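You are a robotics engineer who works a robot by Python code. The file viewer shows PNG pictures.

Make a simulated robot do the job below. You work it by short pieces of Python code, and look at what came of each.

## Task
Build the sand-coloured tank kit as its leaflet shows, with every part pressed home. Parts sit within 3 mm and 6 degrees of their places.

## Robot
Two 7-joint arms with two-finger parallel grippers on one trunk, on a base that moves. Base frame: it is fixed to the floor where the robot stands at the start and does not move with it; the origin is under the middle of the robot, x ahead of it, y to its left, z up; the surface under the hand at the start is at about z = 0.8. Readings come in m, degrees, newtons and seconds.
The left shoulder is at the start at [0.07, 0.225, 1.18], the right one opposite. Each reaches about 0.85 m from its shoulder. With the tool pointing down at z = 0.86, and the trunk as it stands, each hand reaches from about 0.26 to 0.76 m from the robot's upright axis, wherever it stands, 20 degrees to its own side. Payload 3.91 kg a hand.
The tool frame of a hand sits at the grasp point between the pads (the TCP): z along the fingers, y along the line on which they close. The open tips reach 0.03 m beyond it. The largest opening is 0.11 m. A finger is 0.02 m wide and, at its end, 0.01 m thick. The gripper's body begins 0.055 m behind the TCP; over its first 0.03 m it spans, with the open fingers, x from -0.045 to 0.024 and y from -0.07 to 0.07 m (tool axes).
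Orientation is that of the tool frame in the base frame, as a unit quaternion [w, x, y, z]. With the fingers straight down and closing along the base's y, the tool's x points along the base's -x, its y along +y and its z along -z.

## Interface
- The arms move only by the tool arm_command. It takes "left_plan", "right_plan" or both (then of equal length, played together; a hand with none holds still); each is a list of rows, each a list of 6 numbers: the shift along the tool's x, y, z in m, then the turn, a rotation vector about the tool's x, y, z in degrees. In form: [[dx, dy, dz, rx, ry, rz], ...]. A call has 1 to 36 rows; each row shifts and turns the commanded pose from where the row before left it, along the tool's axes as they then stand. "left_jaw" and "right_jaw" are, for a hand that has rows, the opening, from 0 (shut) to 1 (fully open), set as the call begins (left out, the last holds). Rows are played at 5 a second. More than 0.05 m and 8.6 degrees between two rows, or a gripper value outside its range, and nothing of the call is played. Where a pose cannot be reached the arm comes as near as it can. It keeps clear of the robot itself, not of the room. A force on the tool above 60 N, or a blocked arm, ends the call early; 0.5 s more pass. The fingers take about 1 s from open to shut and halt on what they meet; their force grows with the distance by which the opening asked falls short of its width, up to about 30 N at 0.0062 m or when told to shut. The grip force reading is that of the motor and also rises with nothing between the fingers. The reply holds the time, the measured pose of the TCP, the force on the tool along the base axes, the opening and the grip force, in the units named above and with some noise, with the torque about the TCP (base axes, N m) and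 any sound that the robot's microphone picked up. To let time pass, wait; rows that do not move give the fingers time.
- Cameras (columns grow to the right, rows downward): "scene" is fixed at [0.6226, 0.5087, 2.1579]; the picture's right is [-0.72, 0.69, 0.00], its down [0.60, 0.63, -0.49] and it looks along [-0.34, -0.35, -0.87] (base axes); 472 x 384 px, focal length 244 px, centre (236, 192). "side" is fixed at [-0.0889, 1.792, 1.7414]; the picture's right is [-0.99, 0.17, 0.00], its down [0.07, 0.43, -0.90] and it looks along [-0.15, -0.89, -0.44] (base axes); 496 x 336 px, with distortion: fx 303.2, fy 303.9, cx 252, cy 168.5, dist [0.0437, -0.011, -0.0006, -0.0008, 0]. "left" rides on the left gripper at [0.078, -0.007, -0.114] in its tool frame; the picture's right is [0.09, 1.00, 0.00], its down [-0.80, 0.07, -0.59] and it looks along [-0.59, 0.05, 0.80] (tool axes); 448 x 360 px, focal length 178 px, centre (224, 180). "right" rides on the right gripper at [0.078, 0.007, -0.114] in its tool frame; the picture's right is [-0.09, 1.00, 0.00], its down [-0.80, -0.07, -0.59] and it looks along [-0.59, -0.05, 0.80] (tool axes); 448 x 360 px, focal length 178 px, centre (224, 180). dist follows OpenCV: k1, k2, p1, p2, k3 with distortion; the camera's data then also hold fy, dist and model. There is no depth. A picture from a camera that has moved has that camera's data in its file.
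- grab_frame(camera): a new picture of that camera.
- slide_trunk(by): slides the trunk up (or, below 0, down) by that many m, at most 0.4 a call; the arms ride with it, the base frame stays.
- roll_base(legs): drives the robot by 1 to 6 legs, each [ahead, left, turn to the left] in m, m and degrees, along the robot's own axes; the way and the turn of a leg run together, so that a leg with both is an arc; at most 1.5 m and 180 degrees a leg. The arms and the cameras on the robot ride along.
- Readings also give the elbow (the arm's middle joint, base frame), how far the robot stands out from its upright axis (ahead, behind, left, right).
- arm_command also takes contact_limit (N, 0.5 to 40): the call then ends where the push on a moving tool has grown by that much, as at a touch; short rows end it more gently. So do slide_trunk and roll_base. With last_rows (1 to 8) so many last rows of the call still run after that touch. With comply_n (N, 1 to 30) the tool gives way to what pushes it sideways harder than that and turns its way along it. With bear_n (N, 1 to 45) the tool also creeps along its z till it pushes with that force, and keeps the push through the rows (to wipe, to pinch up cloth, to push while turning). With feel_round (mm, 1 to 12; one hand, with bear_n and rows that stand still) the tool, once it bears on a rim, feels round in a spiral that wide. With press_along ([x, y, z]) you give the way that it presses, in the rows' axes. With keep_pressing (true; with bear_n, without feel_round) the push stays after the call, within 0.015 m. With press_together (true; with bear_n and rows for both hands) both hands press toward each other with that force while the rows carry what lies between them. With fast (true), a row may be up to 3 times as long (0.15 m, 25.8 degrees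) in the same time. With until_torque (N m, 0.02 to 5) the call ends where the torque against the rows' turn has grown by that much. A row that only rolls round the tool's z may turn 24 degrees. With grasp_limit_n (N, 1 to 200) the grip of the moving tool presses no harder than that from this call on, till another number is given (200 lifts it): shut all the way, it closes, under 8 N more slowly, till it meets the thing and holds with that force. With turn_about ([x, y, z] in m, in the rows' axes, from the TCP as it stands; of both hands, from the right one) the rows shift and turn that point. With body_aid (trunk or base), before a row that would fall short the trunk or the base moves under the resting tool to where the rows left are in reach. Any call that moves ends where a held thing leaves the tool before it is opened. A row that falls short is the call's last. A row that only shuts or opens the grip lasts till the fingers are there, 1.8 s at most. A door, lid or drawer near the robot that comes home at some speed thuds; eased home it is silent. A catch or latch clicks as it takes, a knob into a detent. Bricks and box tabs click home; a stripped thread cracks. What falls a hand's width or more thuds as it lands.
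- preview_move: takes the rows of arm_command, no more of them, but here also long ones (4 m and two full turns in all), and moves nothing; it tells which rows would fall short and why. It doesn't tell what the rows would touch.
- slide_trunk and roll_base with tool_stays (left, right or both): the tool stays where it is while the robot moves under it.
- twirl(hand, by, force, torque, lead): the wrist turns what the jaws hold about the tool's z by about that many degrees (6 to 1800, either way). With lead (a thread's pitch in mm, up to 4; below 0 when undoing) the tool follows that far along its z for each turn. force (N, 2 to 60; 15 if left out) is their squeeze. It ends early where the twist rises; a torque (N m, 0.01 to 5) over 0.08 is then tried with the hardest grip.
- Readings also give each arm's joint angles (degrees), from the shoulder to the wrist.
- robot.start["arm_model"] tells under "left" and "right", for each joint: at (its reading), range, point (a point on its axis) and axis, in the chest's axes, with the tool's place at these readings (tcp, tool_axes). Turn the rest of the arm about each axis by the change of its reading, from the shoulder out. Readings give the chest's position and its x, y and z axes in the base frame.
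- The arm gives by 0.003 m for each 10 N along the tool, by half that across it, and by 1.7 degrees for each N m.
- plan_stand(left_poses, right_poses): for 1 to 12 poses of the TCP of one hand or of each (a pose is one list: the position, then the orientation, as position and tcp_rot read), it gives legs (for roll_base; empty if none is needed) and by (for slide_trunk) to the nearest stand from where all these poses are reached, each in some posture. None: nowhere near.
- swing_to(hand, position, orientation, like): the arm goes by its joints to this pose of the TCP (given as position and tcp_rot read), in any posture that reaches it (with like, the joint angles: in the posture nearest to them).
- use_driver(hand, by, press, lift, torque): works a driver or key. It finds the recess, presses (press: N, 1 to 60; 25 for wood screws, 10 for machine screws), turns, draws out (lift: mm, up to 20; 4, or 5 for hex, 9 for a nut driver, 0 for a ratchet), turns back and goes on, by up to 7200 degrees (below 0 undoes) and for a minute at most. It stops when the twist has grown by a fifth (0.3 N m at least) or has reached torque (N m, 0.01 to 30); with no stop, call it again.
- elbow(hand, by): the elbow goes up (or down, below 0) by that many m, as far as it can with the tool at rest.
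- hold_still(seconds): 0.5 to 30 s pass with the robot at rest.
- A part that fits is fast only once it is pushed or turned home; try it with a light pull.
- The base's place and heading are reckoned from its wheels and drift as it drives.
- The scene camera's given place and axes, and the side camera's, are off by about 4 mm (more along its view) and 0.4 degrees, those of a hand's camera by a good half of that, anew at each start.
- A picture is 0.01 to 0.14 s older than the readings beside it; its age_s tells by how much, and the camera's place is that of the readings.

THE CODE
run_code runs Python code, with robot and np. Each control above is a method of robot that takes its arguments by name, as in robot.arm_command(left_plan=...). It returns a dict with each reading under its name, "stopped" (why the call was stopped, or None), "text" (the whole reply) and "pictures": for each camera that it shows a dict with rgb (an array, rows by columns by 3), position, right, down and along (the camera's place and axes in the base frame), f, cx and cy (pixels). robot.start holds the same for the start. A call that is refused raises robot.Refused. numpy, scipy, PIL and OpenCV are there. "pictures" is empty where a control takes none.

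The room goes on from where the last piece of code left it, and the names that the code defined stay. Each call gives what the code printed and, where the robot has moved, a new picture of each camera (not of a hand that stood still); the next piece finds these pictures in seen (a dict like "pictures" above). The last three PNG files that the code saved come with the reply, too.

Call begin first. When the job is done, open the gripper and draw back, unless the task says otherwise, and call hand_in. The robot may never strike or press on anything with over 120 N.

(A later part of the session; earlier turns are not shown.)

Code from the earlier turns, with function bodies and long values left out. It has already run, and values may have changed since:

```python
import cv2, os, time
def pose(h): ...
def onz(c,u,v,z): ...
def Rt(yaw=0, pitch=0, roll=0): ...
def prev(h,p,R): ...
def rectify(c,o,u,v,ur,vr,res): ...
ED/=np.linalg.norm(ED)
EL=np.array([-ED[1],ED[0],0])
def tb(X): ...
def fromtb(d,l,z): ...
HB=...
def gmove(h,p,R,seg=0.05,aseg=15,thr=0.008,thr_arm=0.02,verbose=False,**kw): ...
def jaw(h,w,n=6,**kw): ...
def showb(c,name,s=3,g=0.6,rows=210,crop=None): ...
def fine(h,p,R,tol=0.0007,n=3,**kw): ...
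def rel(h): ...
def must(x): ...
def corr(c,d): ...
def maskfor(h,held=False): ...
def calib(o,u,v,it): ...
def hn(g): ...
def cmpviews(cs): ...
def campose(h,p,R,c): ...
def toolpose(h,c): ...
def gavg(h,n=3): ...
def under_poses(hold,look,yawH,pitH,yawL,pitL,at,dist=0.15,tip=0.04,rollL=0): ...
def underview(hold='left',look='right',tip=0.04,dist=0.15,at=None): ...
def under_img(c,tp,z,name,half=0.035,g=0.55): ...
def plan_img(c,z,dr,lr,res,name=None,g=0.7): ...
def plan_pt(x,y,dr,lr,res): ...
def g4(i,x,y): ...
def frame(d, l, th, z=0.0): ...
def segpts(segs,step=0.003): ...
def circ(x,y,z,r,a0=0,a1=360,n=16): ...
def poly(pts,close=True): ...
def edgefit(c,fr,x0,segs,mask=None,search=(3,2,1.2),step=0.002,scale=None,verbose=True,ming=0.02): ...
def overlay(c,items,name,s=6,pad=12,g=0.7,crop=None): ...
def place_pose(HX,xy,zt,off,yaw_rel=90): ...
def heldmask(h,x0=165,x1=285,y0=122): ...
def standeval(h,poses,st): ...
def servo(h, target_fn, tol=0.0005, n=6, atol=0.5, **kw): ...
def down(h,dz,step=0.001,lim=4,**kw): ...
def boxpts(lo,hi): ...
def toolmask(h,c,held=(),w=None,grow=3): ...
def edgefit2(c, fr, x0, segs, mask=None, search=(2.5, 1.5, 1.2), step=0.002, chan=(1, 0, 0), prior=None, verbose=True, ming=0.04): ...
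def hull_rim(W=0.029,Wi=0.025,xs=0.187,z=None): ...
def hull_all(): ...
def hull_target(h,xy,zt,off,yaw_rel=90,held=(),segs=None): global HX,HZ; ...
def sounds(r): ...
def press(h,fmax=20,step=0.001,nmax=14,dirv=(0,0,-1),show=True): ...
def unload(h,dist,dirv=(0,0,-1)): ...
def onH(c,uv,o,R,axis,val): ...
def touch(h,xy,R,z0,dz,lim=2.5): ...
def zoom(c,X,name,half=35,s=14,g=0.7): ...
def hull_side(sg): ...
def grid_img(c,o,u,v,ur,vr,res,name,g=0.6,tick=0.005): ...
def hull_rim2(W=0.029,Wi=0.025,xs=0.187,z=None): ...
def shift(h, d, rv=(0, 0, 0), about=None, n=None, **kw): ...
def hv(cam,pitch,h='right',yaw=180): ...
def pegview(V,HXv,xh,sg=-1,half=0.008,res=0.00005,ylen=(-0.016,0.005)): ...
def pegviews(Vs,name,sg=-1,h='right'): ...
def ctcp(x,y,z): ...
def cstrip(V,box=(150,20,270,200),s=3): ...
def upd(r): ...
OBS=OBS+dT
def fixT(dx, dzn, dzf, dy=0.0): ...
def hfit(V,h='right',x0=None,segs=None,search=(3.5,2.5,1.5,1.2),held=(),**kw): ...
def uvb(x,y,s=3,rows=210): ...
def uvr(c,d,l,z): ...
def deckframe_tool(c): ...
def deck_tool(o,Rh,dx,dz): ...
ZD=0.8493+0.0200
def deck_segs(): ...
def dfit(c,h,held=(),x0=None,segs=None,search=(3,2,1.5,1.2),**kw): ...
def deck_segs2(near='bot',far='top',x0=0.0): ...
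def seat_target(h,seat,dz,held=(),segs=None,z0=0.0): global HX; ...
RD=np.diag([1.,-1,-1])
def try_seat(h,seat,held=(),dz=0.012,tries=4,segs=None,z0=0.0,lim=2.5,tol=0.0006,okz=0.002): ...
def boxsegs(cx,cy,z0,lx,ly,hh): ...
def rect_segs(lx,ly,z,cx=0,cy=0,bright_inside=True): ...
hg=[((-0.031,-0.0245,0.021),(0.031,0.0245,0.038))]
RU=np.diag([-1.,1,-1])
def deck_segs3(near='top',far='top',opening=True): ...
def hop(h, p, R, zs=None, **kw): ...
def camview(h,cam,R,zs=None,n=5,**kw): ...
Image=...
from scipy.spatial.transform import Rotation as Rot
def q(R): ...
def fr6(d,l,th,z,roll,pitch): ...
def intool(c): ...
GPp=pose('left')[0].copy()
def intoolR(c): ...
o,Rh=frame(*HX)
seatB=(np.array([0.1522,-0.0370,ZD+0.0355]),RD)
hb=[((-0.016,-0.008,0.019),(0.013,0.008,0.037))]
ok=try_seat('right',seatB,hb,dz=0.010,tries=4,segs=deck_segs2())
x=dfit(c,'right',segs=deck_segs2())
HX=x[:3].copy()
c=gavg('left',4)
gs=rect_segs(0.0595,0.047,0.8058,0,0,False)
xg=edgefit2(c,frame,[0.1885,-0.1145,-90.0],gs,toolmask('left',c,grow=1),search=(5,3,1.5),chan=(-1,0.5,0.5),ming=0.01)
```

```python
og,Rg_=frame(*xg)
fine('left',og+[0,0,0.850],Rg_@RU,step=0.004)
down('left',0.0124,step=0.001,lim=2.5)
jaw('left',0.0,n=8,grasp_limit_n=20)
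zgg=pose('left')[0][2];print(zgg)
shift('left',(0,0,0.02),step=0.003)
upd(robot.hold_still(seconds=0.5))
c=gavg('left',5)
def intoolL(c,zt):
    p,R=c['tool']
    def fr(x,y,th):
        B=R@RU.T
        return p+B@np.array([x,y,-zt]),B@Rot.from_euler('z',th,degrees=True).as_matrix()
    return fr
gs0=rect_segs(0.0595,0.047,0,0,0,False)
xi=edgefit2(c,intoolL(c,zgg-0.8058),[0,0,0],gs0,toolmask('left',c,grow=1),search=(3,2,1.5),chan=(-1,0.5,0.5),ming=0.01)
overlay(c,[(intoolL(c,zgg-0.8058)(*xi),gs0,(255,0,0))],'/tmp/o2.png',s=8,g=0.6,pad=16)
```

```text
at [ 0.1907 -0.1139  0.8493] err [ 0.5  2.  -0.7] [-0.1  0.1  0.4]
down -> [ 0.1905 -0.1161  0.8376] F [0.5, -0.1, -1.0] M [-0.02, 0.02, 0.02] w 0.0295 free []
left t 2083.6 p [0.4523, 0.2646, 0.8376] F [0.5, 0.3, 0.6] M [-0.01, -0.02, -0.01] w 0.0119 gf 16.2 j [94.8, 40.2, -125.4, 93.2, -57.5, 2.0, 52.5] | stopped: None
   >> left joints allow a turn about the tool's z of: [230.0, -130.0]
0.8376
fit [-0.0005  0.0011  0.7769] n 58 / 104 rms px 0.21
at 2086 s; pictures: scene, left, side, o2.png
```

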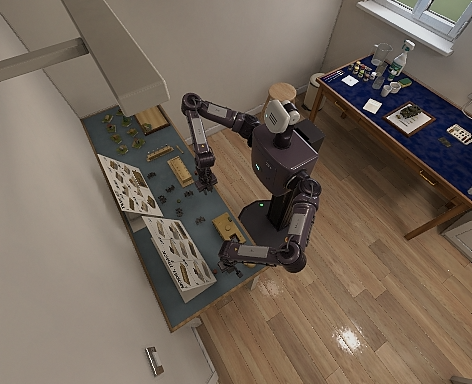

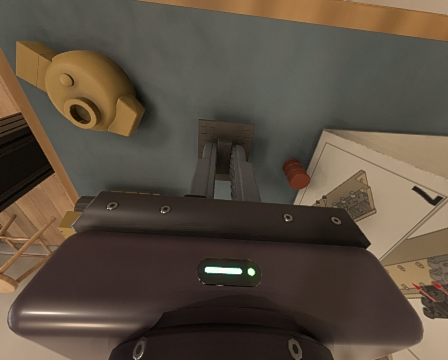

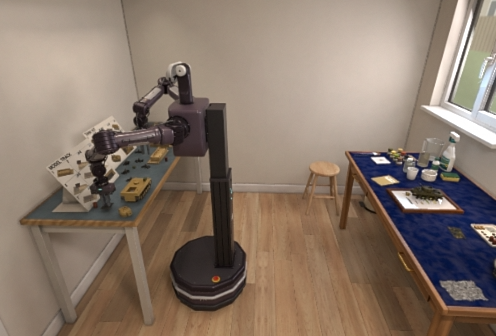

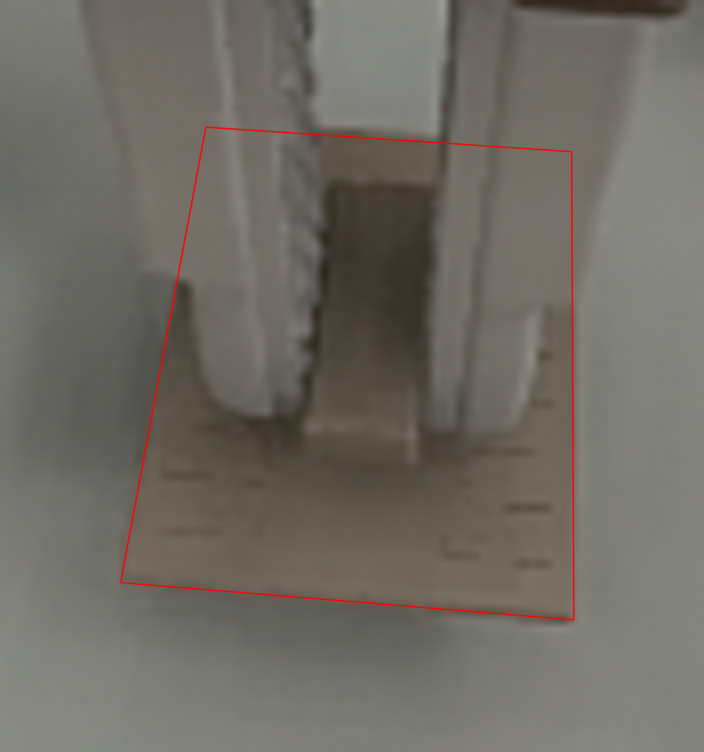

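```python
o,Rh=frame(*HX)
seatG=(np.array([0.0402,-0.0009,ZD+0.0346]),Rot.from_euler('z',-0.4,degrees=True).as_matrix()@RU)
hop('left',o+Rh@seatG[0]+[0,0,0.016],Rh@seatG[1],zs=0.965)
upd(robot.hold_still(seconds=0.5))
c=gavg('left',3);x=dfit(c,'left',hg,segs=deck_segs3(opening=False),search=(4,3,2,1.2));HX=x[:3].copy()
ok=try_seat('left',seatG,hg,dz=0.008,tries=4,segs=deck_segs3(opening=False),okz=0.0013)
print(ok)
if ok:
    tot=press('left',fmax=8,step=0.0007,nmax=7)
    c=gavg('left');x=dfit(c,'left',hg,segs=deck_segs3(opening=False));oo,R_=frame(*x)
    print('off seat',(R_.T@(c['tool'][0]-oo)-seatG[0])*1000, 'abs z',c['tool'][0][2]-seatG[0][2])
    unload('left',tot)
c=gavg('left',3);showb(c,'/tmp/b1.png')
```

```text
fit [  0.0935  -0.1819 -90.4832  -0.0001] n 203 / 274 rms px 0.12
fit [  0.0935  -0.1819 -90.464   -0.0001] n 203 / 274 rms px 0.12
   servo err mm [-3.4 -0.3  9.5] deg [0.37 0.12 0.03]
fit [  0.094   -0.1801 -90.5476  -0.0002] n 203 / 274 rms px 0.12
   servo err mm [1.3 0.7 0.2] deg [0.38 0.03 0.06]
fit [  0.0932  -0.18   -90.5521  -0.0009] n 202 / 274 rms px 0.13
   servo err mm [ 0.  -0.3  0.6] deg [-0.13 -0.21 -0.44]
down -> [ 0.0915 -0.2195  0.905 ] F [0.6, 0.5, -0.1] M [0.03, -0.02, -0.04] w 0.0119 STOP []
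fit [  0.092   -0.1807 -90.3414  -0.001 ] n 200 / 274 rms px 0.13
  -> off seat mm [0.  0.  2.6]
fit [  0.0923  -0.1817 -90.297   -0.0008] n 203 / 274 rms px 0.14
   servo err mm [-0.2 -0.2 -0.1] deg [-0.21 -0.12 -0.67]
fit [  0.0924  -0.1813 -90.2671  -0.0008] n 204 / 274 rms px 0.12
   servo err mm [0.4 0.2 0.3] deg [-0.24 -0.16 -0.2 ]
down -> [ 0.0903 -0.2196  0.902 ] F [0.1, 0.0, 1.2] M [-0.05, -0.05, 0.0] w 0.0119 STOP []
fit [  0.0919  -0.181  -90.2905  -0.0003] n 199 / 274 rms px 0.13
  -> off seat mm [-0.3  0.2 -0.6]
True
   [ 0.0903 -0.2196  0.902 ] F [0.7, 0.0, 2.0] M [-0.05, -0.03, 0.0] w 0.0119 []
   [ 0.0901 -0.2195  0.9018] F [0.2, 0.1, 4.0] M [-0.11, 0.04, 0.02] w 0.0119 []
   [ 0.0903 -0.2196  0.9018] F [-0.9, -0.6, 4.6] M [-0.09, 0.04, -0.01] w 0.0119 []
   [ 0.0902 -0.2196  0.9018] F [0.2, 1.4, 6.7] M [-0.11, 0.03, -0.01] w 0.0119 []
   [ 0.0903 -0.2197  0.9017] F [-0.8, 2.1, 8.6] M [-0.09, 0.03, 0.01] w 0.0119 []
fit [  0.0918  -0.1802 -90.3444  -0.0017] n 199 / 274 rms px 0.13
off seat [-0.1782  0.0731 -0.7559] abs z -0.0024190959832744996
  unloaded [ 0.0905 -0.2195  0.9023] F [-0.3, 0.2, 0.1] []
at 2109 s; pictures: scene, left, side, b1.png
```

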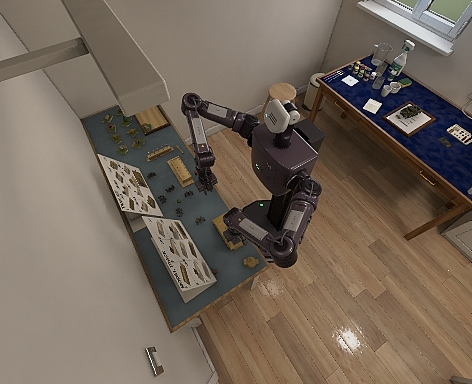

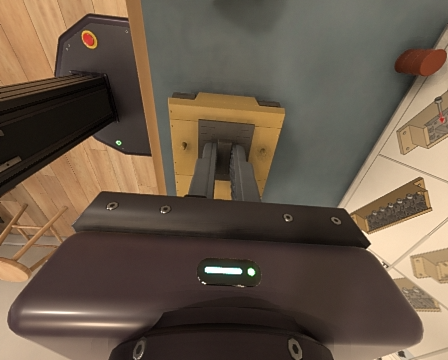

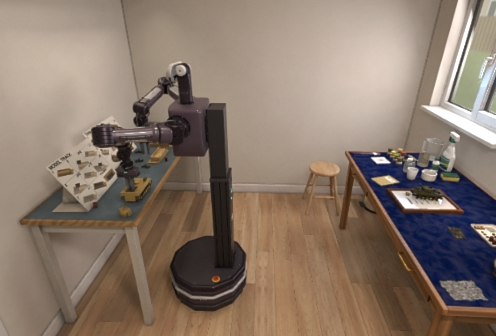

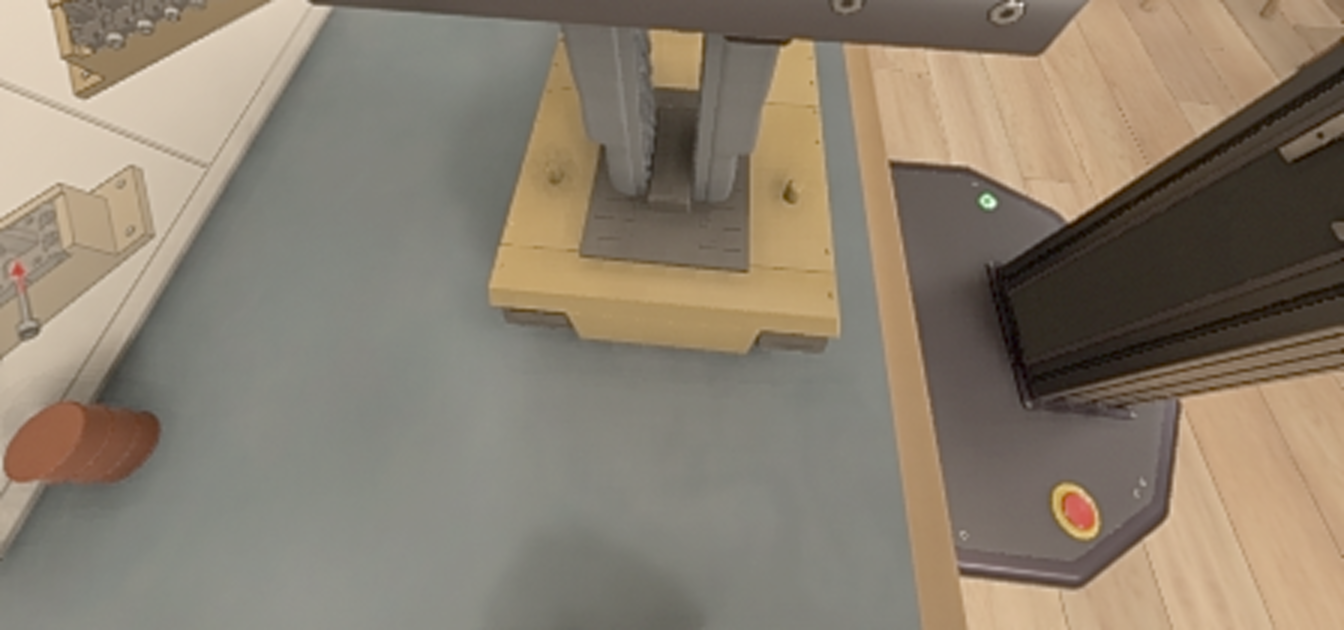

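```python
jaw('left',0.03)
shift('left',(0,0,0.028),step=0.002)
segR=deck_segs3(opening=False)+rect_segs(0.0595,0.047,ZD+0.003,0.03995,0,False)
def segD(sg):
    return deck_segs3(near='top' if sg>0 else 'top',far='top' if sg<0 else 'top',opening=False)+rect_segs(0.0595,0.047,ZD+0.003,0.03995,0,False)
o,Rh=frame(*HX)
ims=[];PV={}
jaw('left',0.04)
for sg in (1,-1):
    hop('left',o+Rh@[0.034,sg*0.0361,ZD+0.062],Rh@RU,zs=0.932)
    upd(robot.hold_still(seconds=0.5))
    c=gavg('left',6);PV[sg]=c
    print(Rh.T@(c['position']-o))
    sgs=deck_segs3(near='top' if sg>0 else 'bot',far='top' if sg<0 else 'top',opening=False)+rect_segs(0.0595,0.047,ZD+0.003,0.03995,0,False)
    x=dfit(c,'left',segs=sgs);c['hx']=x
    peg=circ(0.034,sg*0.0361,ZD,0.0021,n=12)+circ(0.034,sg*0.0361,ZD+0.008,0.0015,n=12)
    overlay(c,[(frame(*x),sgs,(255,0,0)),(frame(*x),peg,(0,0,255))],'/tmp/o%d.png'%(sg+1),s=7,g=0.6)
```

```text
left t 2110.5 p [0.3328, 0.1842, 0.9024] F [0.1, 0.9, -0.2] M [0.02, -0.02, 0.02] w 0.0299 gf 0.0 j [99.6, 35.0, -117.6, 117.4, -66.9, -2.9, 79.6] | stopped: None
   >> left joints allow a turn about the tool's z of: [260.0, -90.0]
left t 2115.6 p [0.333, 0.1837, 0.9303] F [0.0, 0.3, 0.1] M [0.0, 0.0, -0.05] w 0.0402 gf 0.1 j [102.6, 36.1, -115.1, 119.5, -69.9, 0.4, 80.9] | stopped: None
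   >> left joints allow a turn about the tool's z of: [260.0, -90.0]
[-0.045   0.0287  1.0478]
fit [  0.0934  -0.1794 -90.6221   0.005 ] n 265 / 378 rms px 0.31
[-0.0434 -0.0412  1.0443]
fit [  0.0933  -0.1814 -90.5648  -0.0007] n 303 / 395 rms px 0.28
at 2118 s; pictures: scene, left, side, o2.png, o0.png
```

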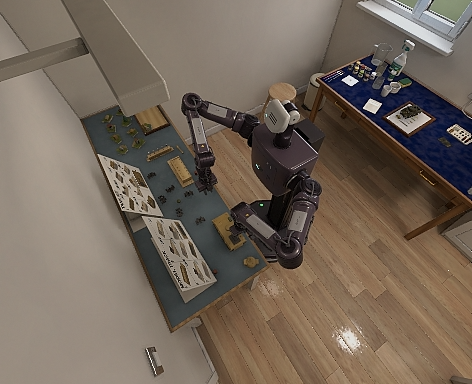

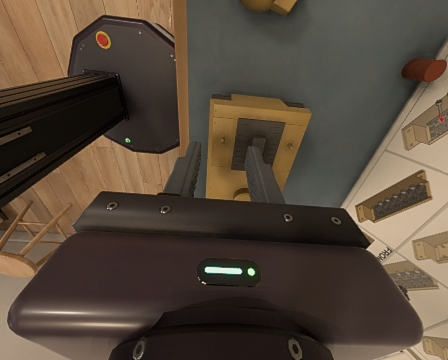

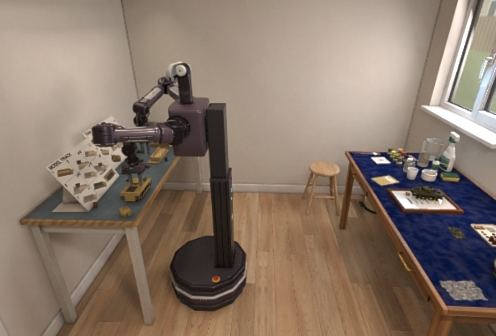

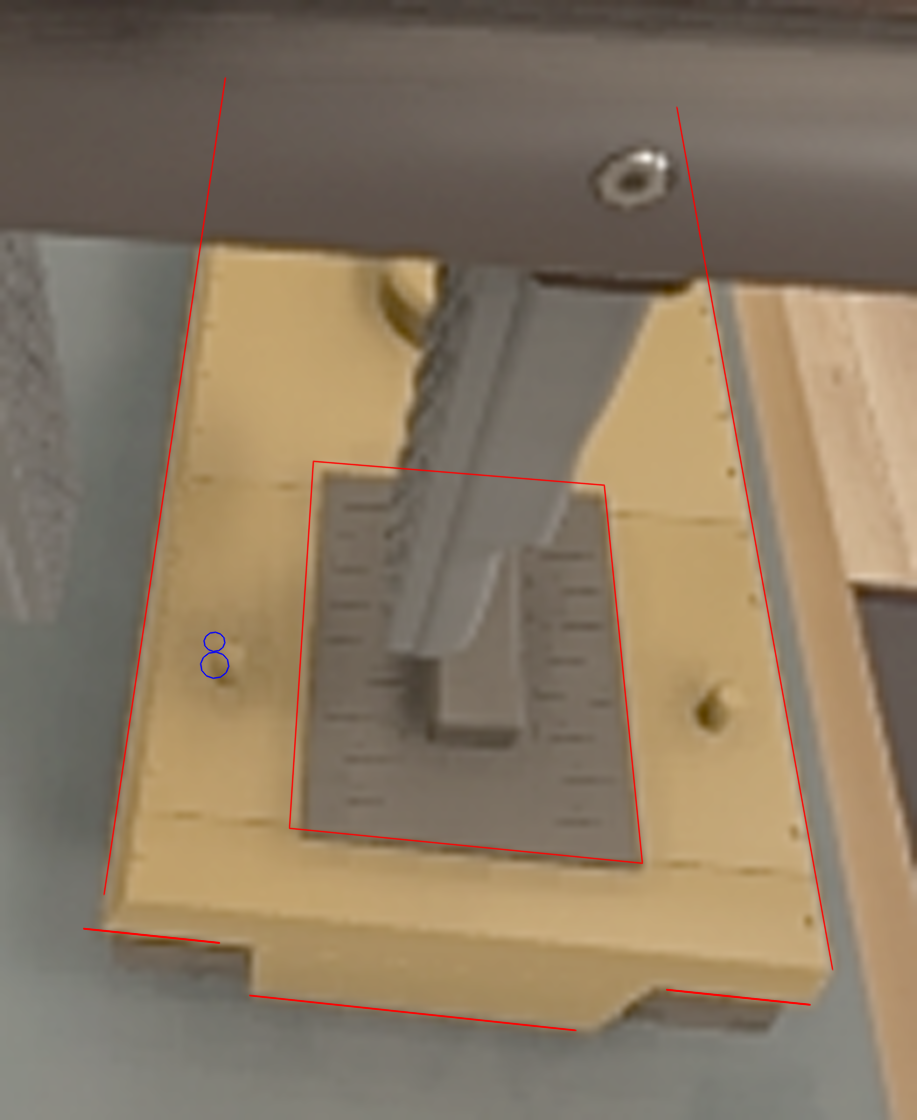

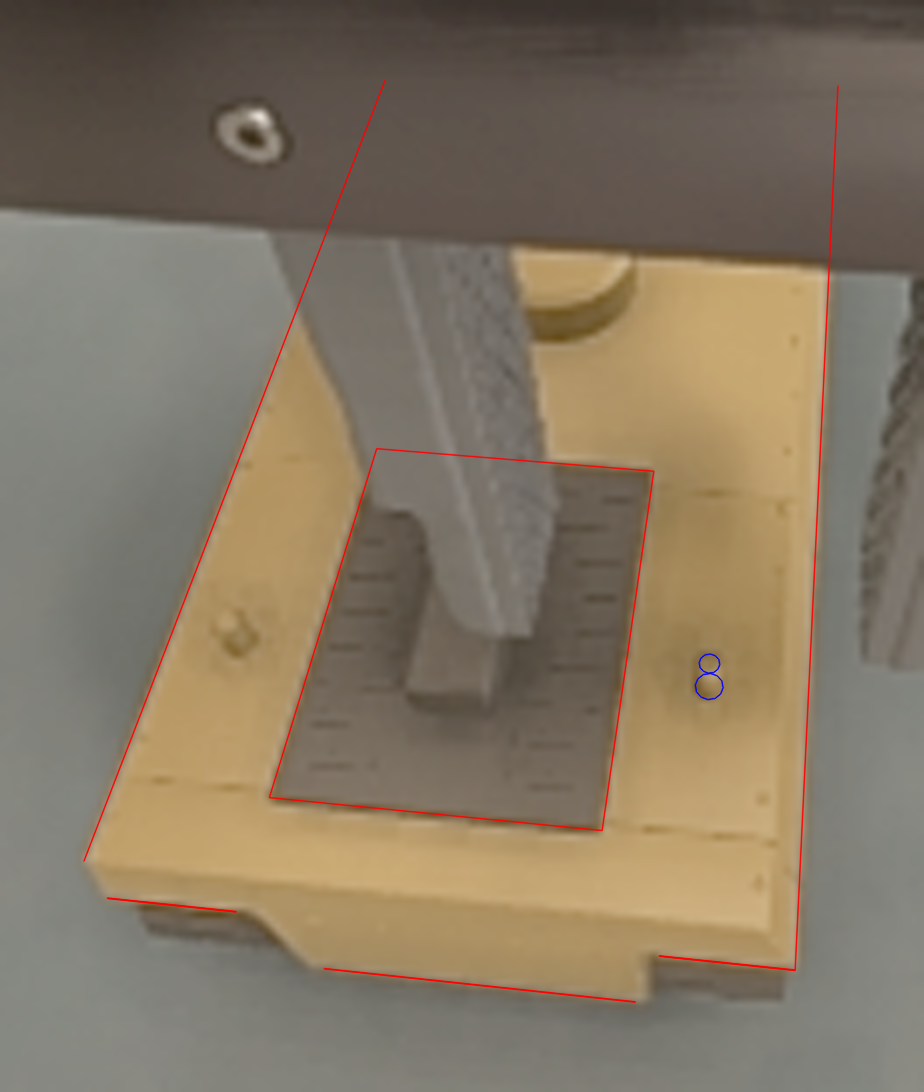

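```python
def segD(sg):
    return deck_segs3(near='top' if sg>0 else 'bot',far='top' if sg<0 else 'bot',opening=False)+rect_segs(0.0595,0.047,ZD+0.003,0.03995,0,False)
ims=[]
for sg in (1,-1):
    c=PV[sg];x=dfit(c,'left',segs=segD(sg));c['hx']=x;oo,R_=frame(*x)
    for s2 in (1,-1):
        im=rectify(c,oo+R_@[0.034,s2*0.0361,ZD],-R_[:,1],R_[:,0],(-0.008,0.008),(-0.008,0.010),0.00005).astype(np.float32)
        im=np.ascontiguousarray(np.clip((im-im.min())/(im.max()-im.min()),0,1)*255).astype(np.uint8)
        cv2.circle(im,(160,200),42,(0,0,255),1)
        ims.append(im)
Image.fromarray(np.hstack(ims)).save('/tmp/h.png')
```

```text
fit [  0.0918  -0.1802 -90.6622   0.0009] n 314 / 395 rms px 0.3
fit [  0.0933  -0.1814 -90.5648  -0.0007] n 303 / 395 rms px 0.28
at 2118 s; pictures: h.png
```

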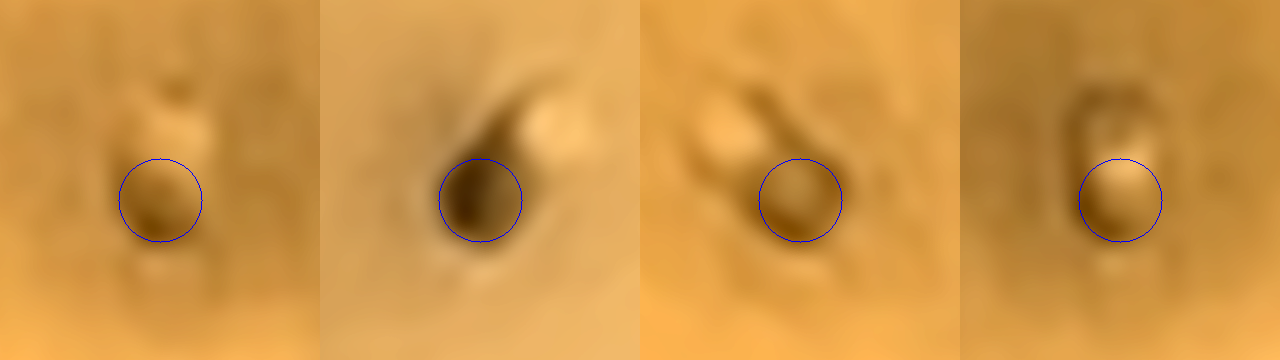

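```python
HX=np.array([0.0926,-0.1808,-90.6])
jaw('left',0.036)
hop('left',pose('left')[0]*[1,1,0]+[0,0,0.975],pose('left')[1],zs=0.975)
must(gmove('left',fromtb(0.20,-0.135,0.975),Rt(-12,0)))
must(gmove('left',fromtb(0.255,-0.135,0.90),Rt(-12,0),contact_limit=3,step=0.01))
upd(robot.hold_still(seconds=0.5))
c=gavg('left',4);showb(c,'/tmp/b1.png')
grid_img(c,fromtb(0.265,-0.135,0.834),ED,EL,(-0.04,0.04),(-0.03,0.03),0.0001,'/tmp/g1.png')
```

```text
left t 2120.0 p [0.3006, 0.1944, 0.9294] F [-0.3, -0.1, 0.4] M [0.0, 0.0, -0.01] w 0.0361 gf 0.2 j [102.1, 38.7, -114.9, 126.7, -70.4, -2.7, 85.8] | stopped: None
   >> left joints allow a turn about the tool's z of: [260.0, -90.0]
[ 0.2    -0.1365  0.974 ] [107.8, 41.9, -116.0, 100.1, -74.3, 10.0, 146.9] {'h0': 0.125, 'h2': 0.141, 'h1': 0.156, 'wrist': 0.175} elbow [0.0088 0.0648 1.312 ] F [-0.7, 0.5, -0.3]
[ 0.2575 -0.1335  0.9006] [99.1, 33.2, -120.4, 81.8, -65.3, 10.8, 139.6] {'h0': 0.038, 'h2': 0.057, 'h1': 0.07, 'wrist': 0.092} elbow [0.0362 0.0278 1.2766] F [-0.2, 0.0, 0.1]
at 2132 s; pictures: scene, left, side, b1.png, g1.png
```

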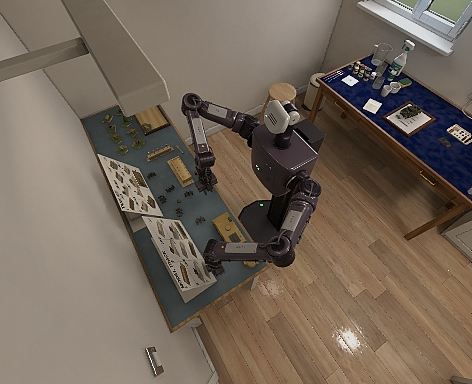

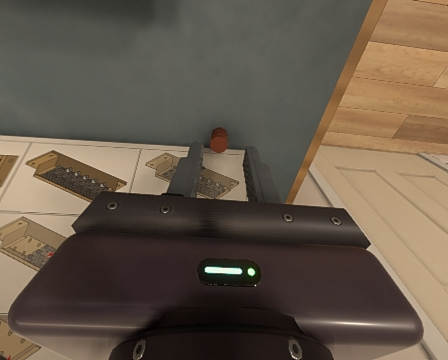

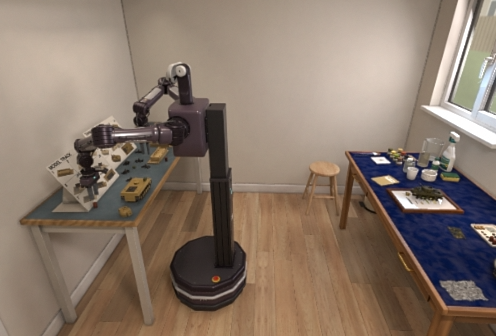

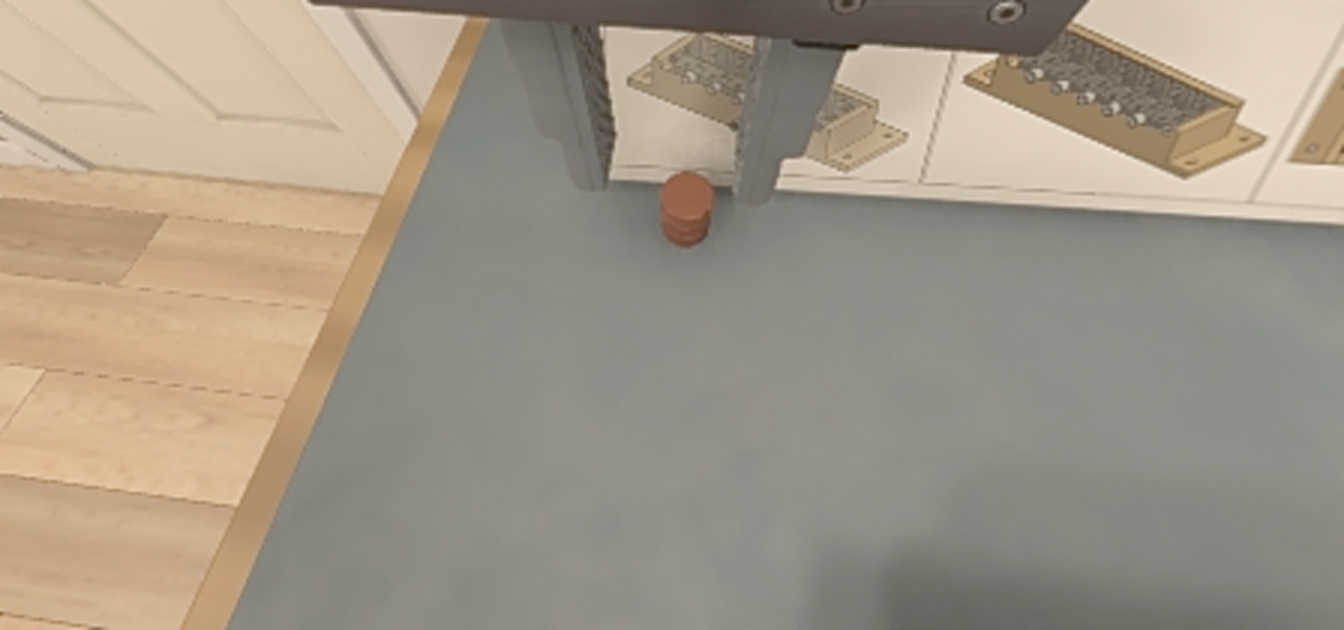

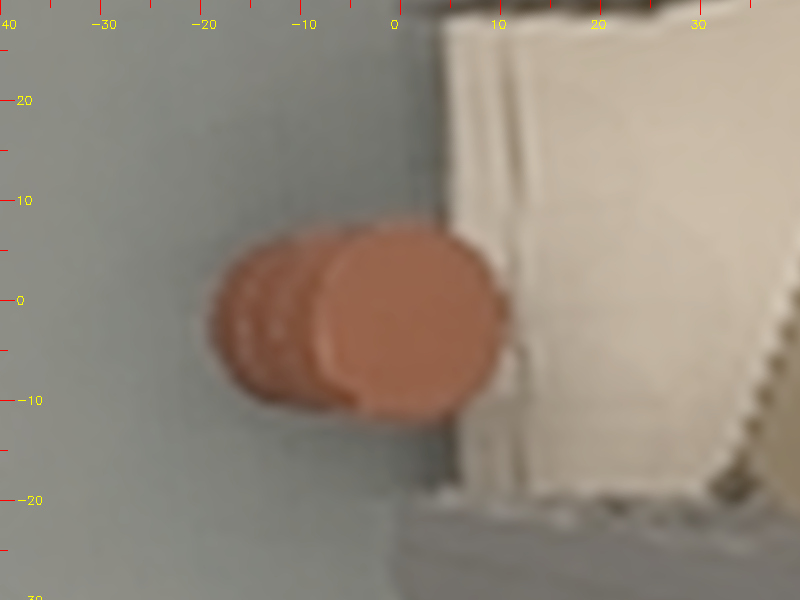

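```python
print(HB)
def hclear(p,R,fing=0.033):
    L=(OBS-p)@R;o_={}
    for i,(lo,hi) in enumerate(HB):
        lo=np.array(lo);hi=np.array(hi)
        if i==0: lo[1]=-fing;hi[1]=fing
        o_['h%d'%i]=round(float(np.linalg.norm(np.maximum(np.maximum(lo-L,L-hi),0),axis=1).min()),4)
    return o_
print(hclear(fromtb(0.266,-0.137,0.851),Rt(-12,0)))
print(hclear(fromtb(0.264,-0.137,0.851),Rt(-12,12)))
T=np.array([tb(x) for x in OBS]);m=(abs(T[:,1]+0.137)<0.02)&(T[:,0]<0.45)
print(T[m][np.argsort(T[m][:,2])][::6][:20])
X=onz(c,*uvb(686,186),0.80);print(tb(X))
```

```text
[((-0.012, -0.06, -0.055), (0.012, 0.06, 0.03)), ((-0.025, -0.056, -0.1), (0.025, 0.056, -0.055)), ((-0.045, -0.018, -0.095), (0, 0.018, -0.058)), ((0.03, -0.022, -0.142), (0.102, 0.022, -0.108))]
{'h0': 0.0068, 'h1': 0.0373, 'h2': 0.0261, 'h3': 0.1119}
{'h0': 0.005, 'h1': 0.0516, 'h2': 0.0413, 'h3': 0.1282}
[[ 0.2804 -0.1189  0.805 ]
 [ 0.287  -0.1496  0.8141]
 [ 0.2978 -0.1491  0.8324]
 [ 0.3029 -0.1385  0.8416]
 [ 0.3132 -0.1174  0.8598]
 [ 0.3186 -0.1172  0.869 ]
 [ 0.3305 -0.1476  0.8872]
 [ 0.3411 -0.1368  0.9055]
 [ 0.3523 -0.1467  0.9238]
 [ 0.3571 -0.1258  0.9329]
 [ 0.3686 -0.1459  0.9512]
 [ 0.3743 -0.156   0.9603]
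 [ 0.3846 -0.1349  0.9786]
 [ 0.3898 -0.1244  0.9878]
 [ 0.4015 -0.1548  1.006 ]
 [ 0.4069 -0.1545  1.0152]
 [ 0.4173 -0.1334  1.0334]
 [ 0.423  -0.1435  1.0426]
 [ 0.4341 -0.1533  1.0609]
 [ 0.4395 -0.153   1.07  ]]
[ 0.2868 -0.1358  0.8   ]
at 2132 s; pictures: none, as the robot has not moved
```

```python
Rd_=Rt(-12,0)
jaw('left',0.032)
fine('left',fromtb(0.2655,-0.137,0.872),Rd_,step=0.005,contact_limit=3)
down('left',0.022,step=0.002,lim=2.5)
jaw('left',0.0,n=8,grasp_limit_n=12)
zgr=pose('left')[0][2];print(zgr)
shift('left',(0,0,0.012),step=0.002)
shift('left',-ED*0.05+[0,0,0.03],step=0.006)
upd(robot.hold_still(seconds=0.5))
c=gavg('left',6);p,R=c['tool']
grid_img(c,p+R[:,2]*(zgr-0.834),R[:,0],R[:,1],(-0.02,0.03),(-0.02,0.02),0.00005,'/tmp/g1.png',g=0.5)
grid_img(c,p+R[:,2]*(zgr-0.800),R[:,0],R[:,1],(-0.03,0.02),(-0.02,0.02),0.00005,'/tmp/g2.png',g=0.5)
```

```text
left t 2133.9 p [0.513, 0.2338, 0.9014] F [-0.1, 0.5, 0.8] M [-0.03, 0.02, 0.01] w 0.0323 gf 0.0 j [99.1, 33.2, -120.3, 81.7, -65.4, 10.9, 139.5] | stopped: None
   >> left joints allow a turn about the tool's z of: [320.0, -40.0]
  at [ 0.2672 -0.1367  0.8708] err [ 1.7 -0.1 -1.2] [-0.1  0.1  0.1]
down -> [ 0.269  -0.1358  0.8503] F [0.3, -0.2, 0.8] M [0.02, 0.07, 0.0] w 0.0323 free []
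left t 2144.6 p [0.5234, 0.2293, 0.847] F [-0.4, -0.2, 0.0] M [0.02, -0.02, 0.01] w 0.0182 gf 10.3 j [90.2, 28.2, -120.9, 71.7, -60.3, 9.3, 136.5] | stopped: None
   >> left joints allow a turn about the tool's z of: [320.0, -40.0]
0.847
at 2149 s; pictures: scene, left, side, g1.png, g2.png
```

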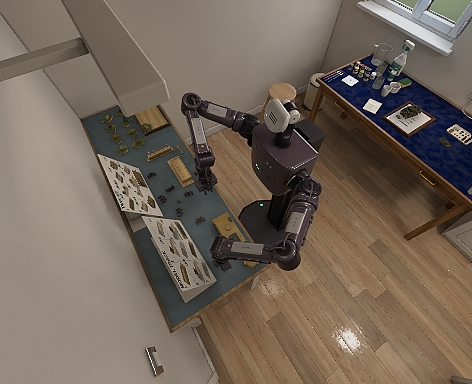

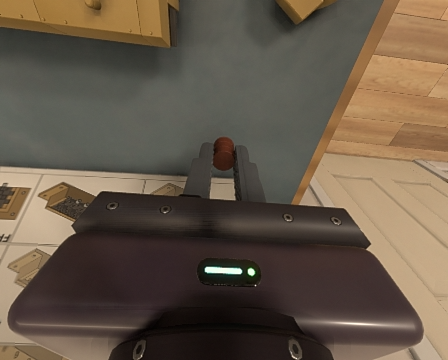

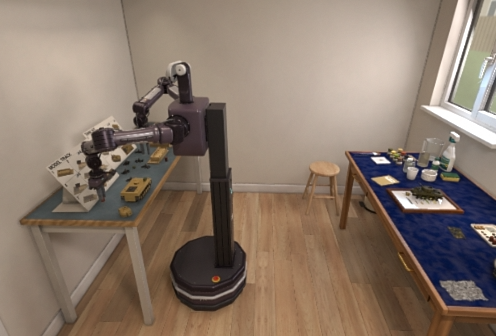

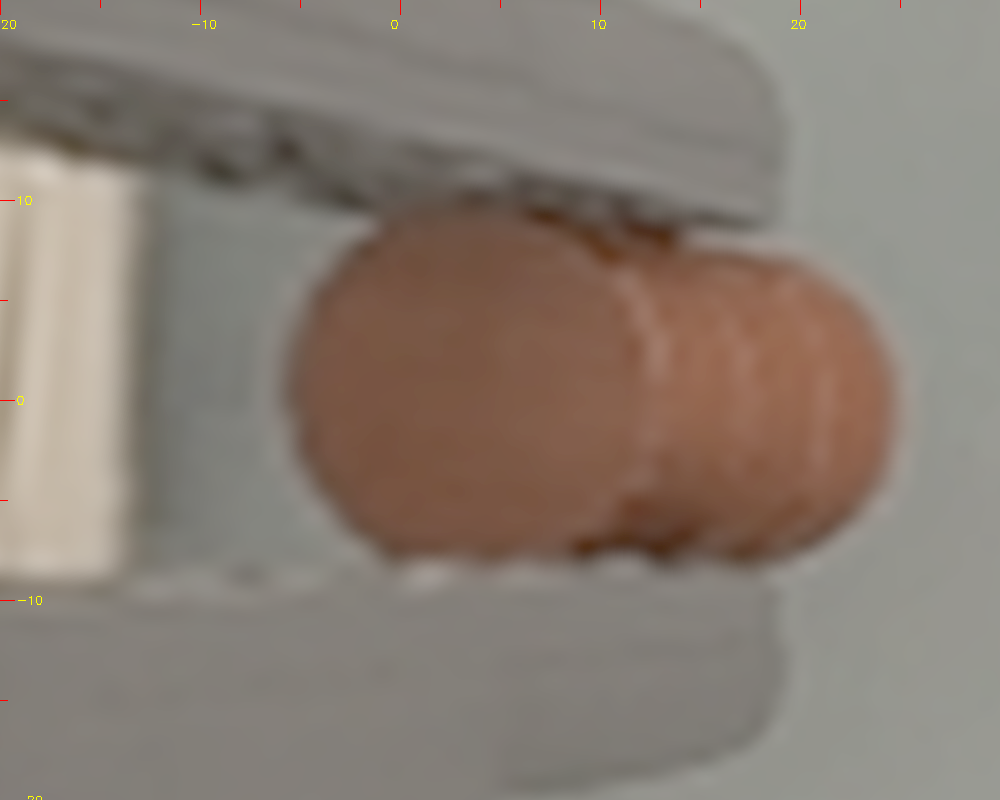

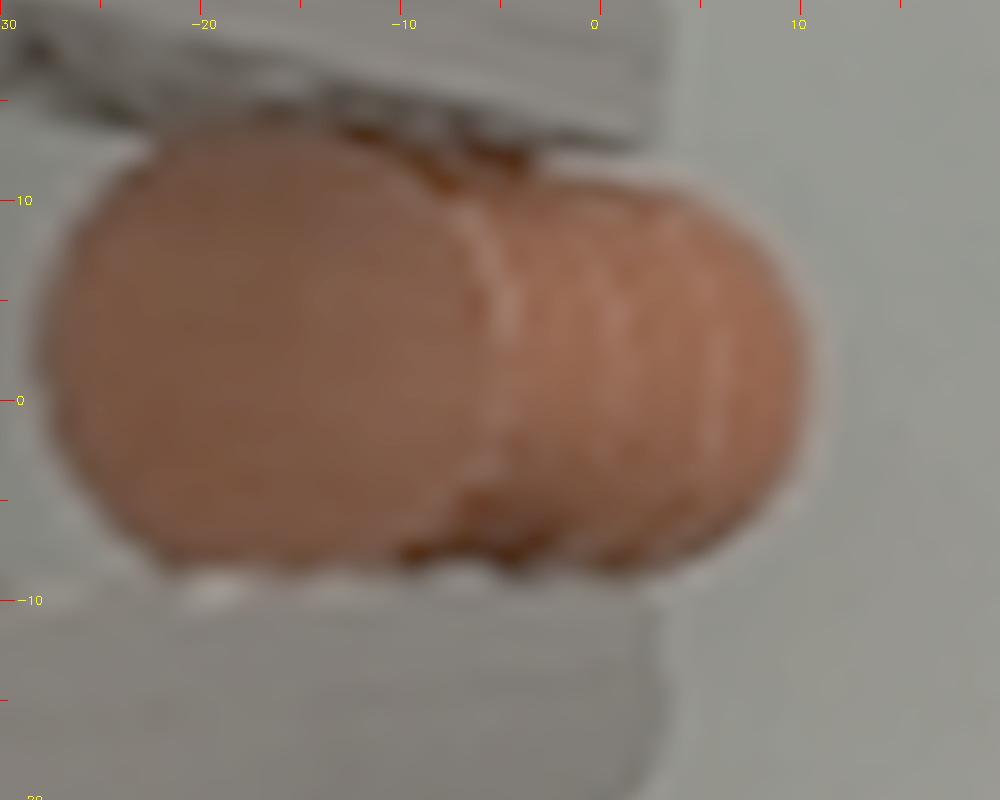

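```python
must(gmove('left',fromtb(0.20,-0.137,0.975),Rt(-12,0)))
o,Rh=frame(*HX)
seatA=(np.array([0.0345,0.0361-0.0011,ZD+0.047]),RU)
hdm=[((-0.011,-0.011,0.015),(0.012,0.012,0.048))]
hop('left',o+Rh@seatA[0]+[0,0,0.016],Rh@RU,zs=0.975)
c,ok=servo('left',seat_target('left',seatA,0.012,hdm,segD(1)),tol=0.0006,n=6,contact_limit=3)
overlay(c,[(frame(*c['hx']),segD(1),(255,0,0)),(frame(*c['hx']),circ(0.034,0.0361,ZD+0.012,0.0099),(0,0,255))],'/tmp/o1.png',s=7,g=0.6)
```

```text
[ 0.2017 -0.1371  0.9737] [107.7, 41.3, -116.2, 99.1, -74.0, 10.8, 146.7] {'h0': 0.123, 'h2': 0.139, 'h1': 0.154, 'wrist': 0.173} elbow [0.0068 0.0613 1.311 ] F [-0.2, 0.3, 0.1]
fit [  0.0928  -0.1807 -90.6065   0.0007] n 264 / 395 rms px 0.32
   servo err mm [2.1 0.9 3.2] deg [ 0.28  0.45 -0.01]
fit [  0.0935  -0.1802 -90.4228  -0.0007] n 256 / 395 rms px 0.32
   servo err mm [-0.3  0.1  0.2] deg [-0.03 -0.33 -0.05]
at 2158 s; pictures: scene, left, side, o1.png
```

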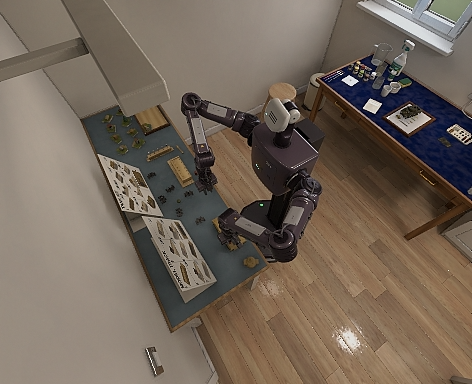

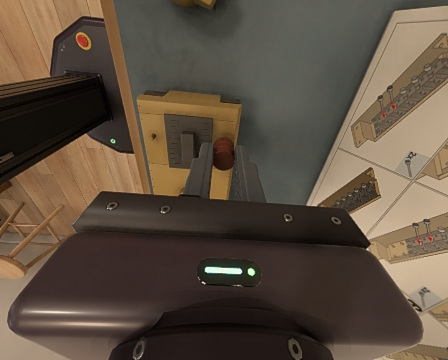

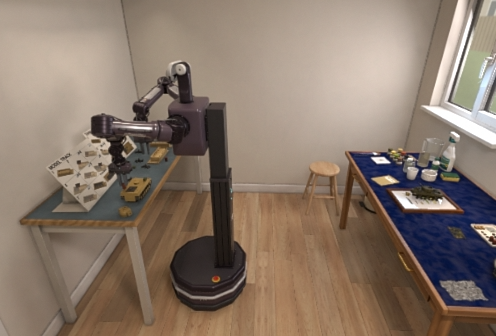

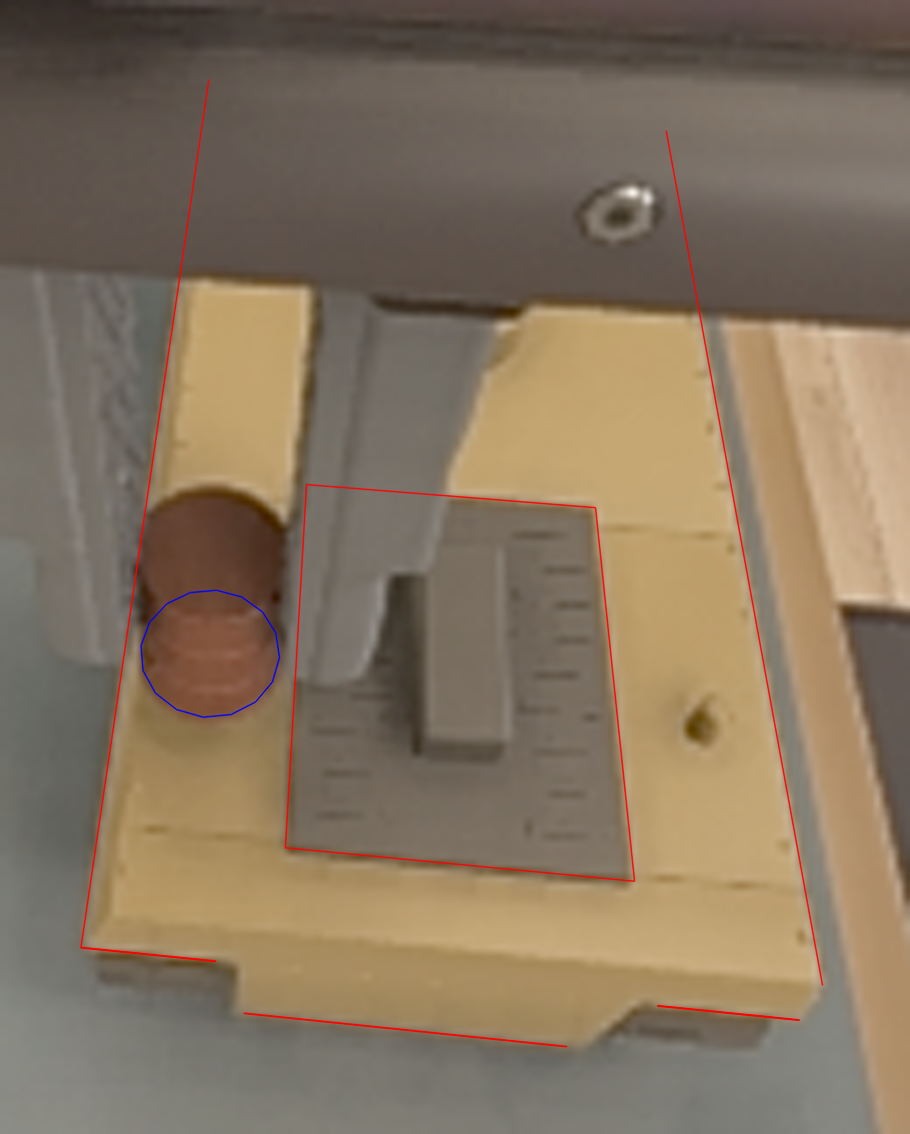

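```python
ok=try_seat('left',seatA,hdm,dz=0.011,tries=4,segs=segD(1))
print(ok)
if ok:
    tot=press('left',fmax=6,step=0.0007,nmax=7)
    c=gavg('left');x=dfit(c,'left',hdm,segs=segD(1));oo,R_=frame(*x)
    print('off seat',(R_.T@(c['tool'][0]-oo)-seatA[0])*1000, 'abs z',c['tool'][0][2]-seatA[0][2])
    unload('left',tot)
c=gavg('left',3);showb(c,'/tmp/b1.png')
```

```text
fit [  0.0935  -0.1803 -90.414   -0.0008] n 257 / 395 rms px 0.31
   servo err mm [-0.3  0.   1.3] deg [-0.02 -0.32 -0.05]
   **  heard: snap t 2162.4
down -> [ 0.1287 -0.2142  0.9161] F [0.4, 0.0, -1.1] M [-0.01, 0.04, 0.0] w 0.0182 STOP []
fit [  0.0944  -0.1787 -90.6819  -0.0007] n 241 / 395 rms px 0.32
  -> off seat mm [ 0.2 -0.3  1.5]
True
   [ 0.1285 -0.2139  0.9158] F [0.9, -0.7, 1.8] M [-0.05, 0.05, 0.02] w 0.0182 []
   [ 0.1286 -0.2138  0.9158] F [0.9, -0.9, 0.9] M [-0.03, 0.06, 0.0] w 0.0182 []
   [ 0.1287 -0.2137  0.9157] F [-0.3, -0.7, 4.4] M [-0.01, 0.07, -0.02] w 0.0182 []
   [ 0.1288 -0.2137  0.9156] F [-0.4, -0.5, 6.9] M [-0.01, 0.07, 0.0] w 0.0182 []
fit [  0.0942  -0.1783 -90.5031  -0.0008] n 239 / 395 rms px 0.33
off seat [0.1233 0.0008 1.1884] abs z 0.0003690315112652165
  unloaded [ 0.1284 -0.2141  0.9158] F [0.5, -0.1, -0.5] []
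at 2168 s; pictures: scene, left, side, b1.png
```

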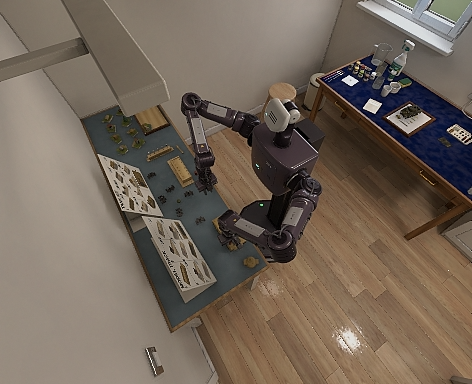

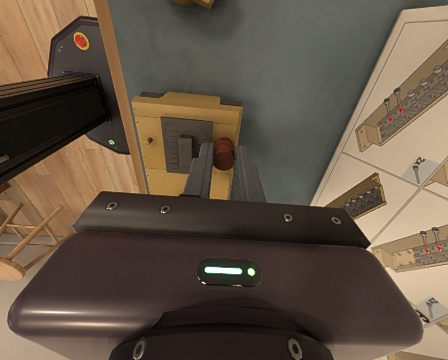

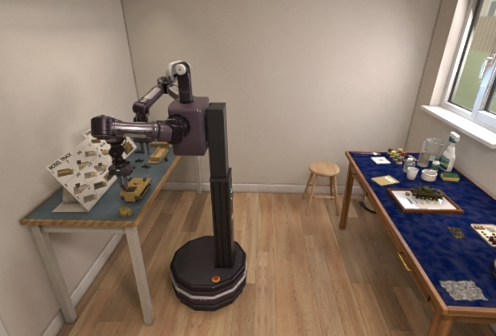

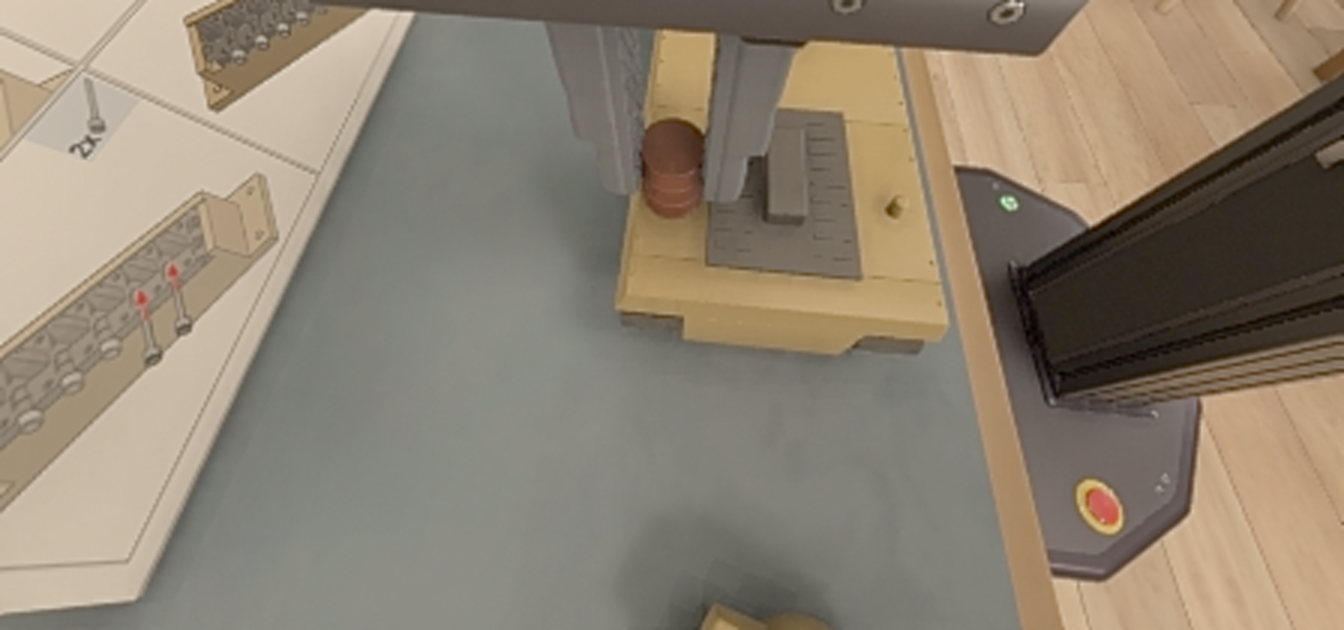

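```python
ZSAFE=0.99
jaw('left',0.03)
shift('left',(0,0,0.03),step=0.002)
upd(robot.hold_still(seconds=0.5))
c=gavg('left',4);showb(c,'/tmp/b1.png')
hop('left',fromtb(0.12,-0.0,1.0),Rt(-102,0),zs=1.0)
o,Rh=frame(*HX)
for yaw in (78,168,258,-12,33):
    print(yaw,robot.plan_stand(right_poses=[list(o+Rh@[0.034,-0.0361,ZD+0.047])+q(Rt(yaw,0)),list(o+Rh@[0.034,-0.0361,0.99])+q(Rt(yaw,0))])['text'].replace('\n',' '))
print(prev('right',o+Rh@[0.034,-0.0361,0.99],Rt(78,0))['text'])
```

```text
left t 2169.5 p [0.3713, 0.1818, 0.9162] F [0.1, -0.5, 0.1] M [0.0, -0.01, 0.01] w 0.03 gf 0.1 j [106.1, 31.8, -123.6, 111.7, -62.4, 3.6, 76.8] | stopped: None
   >> left joints allow a turn about the tool's z of: [260.0, -100.0]
78 legs: [] by: 0.0
168 legs: [] by: 0.0
258 legs: [] by: -0.1
-12 legs: [[0.0, 0.075, 0.0]] by: 0.1
33 legs: [] by: 0.0
every row is in reach
at 2177 s; pictures: scene, left, side, b1.png
```

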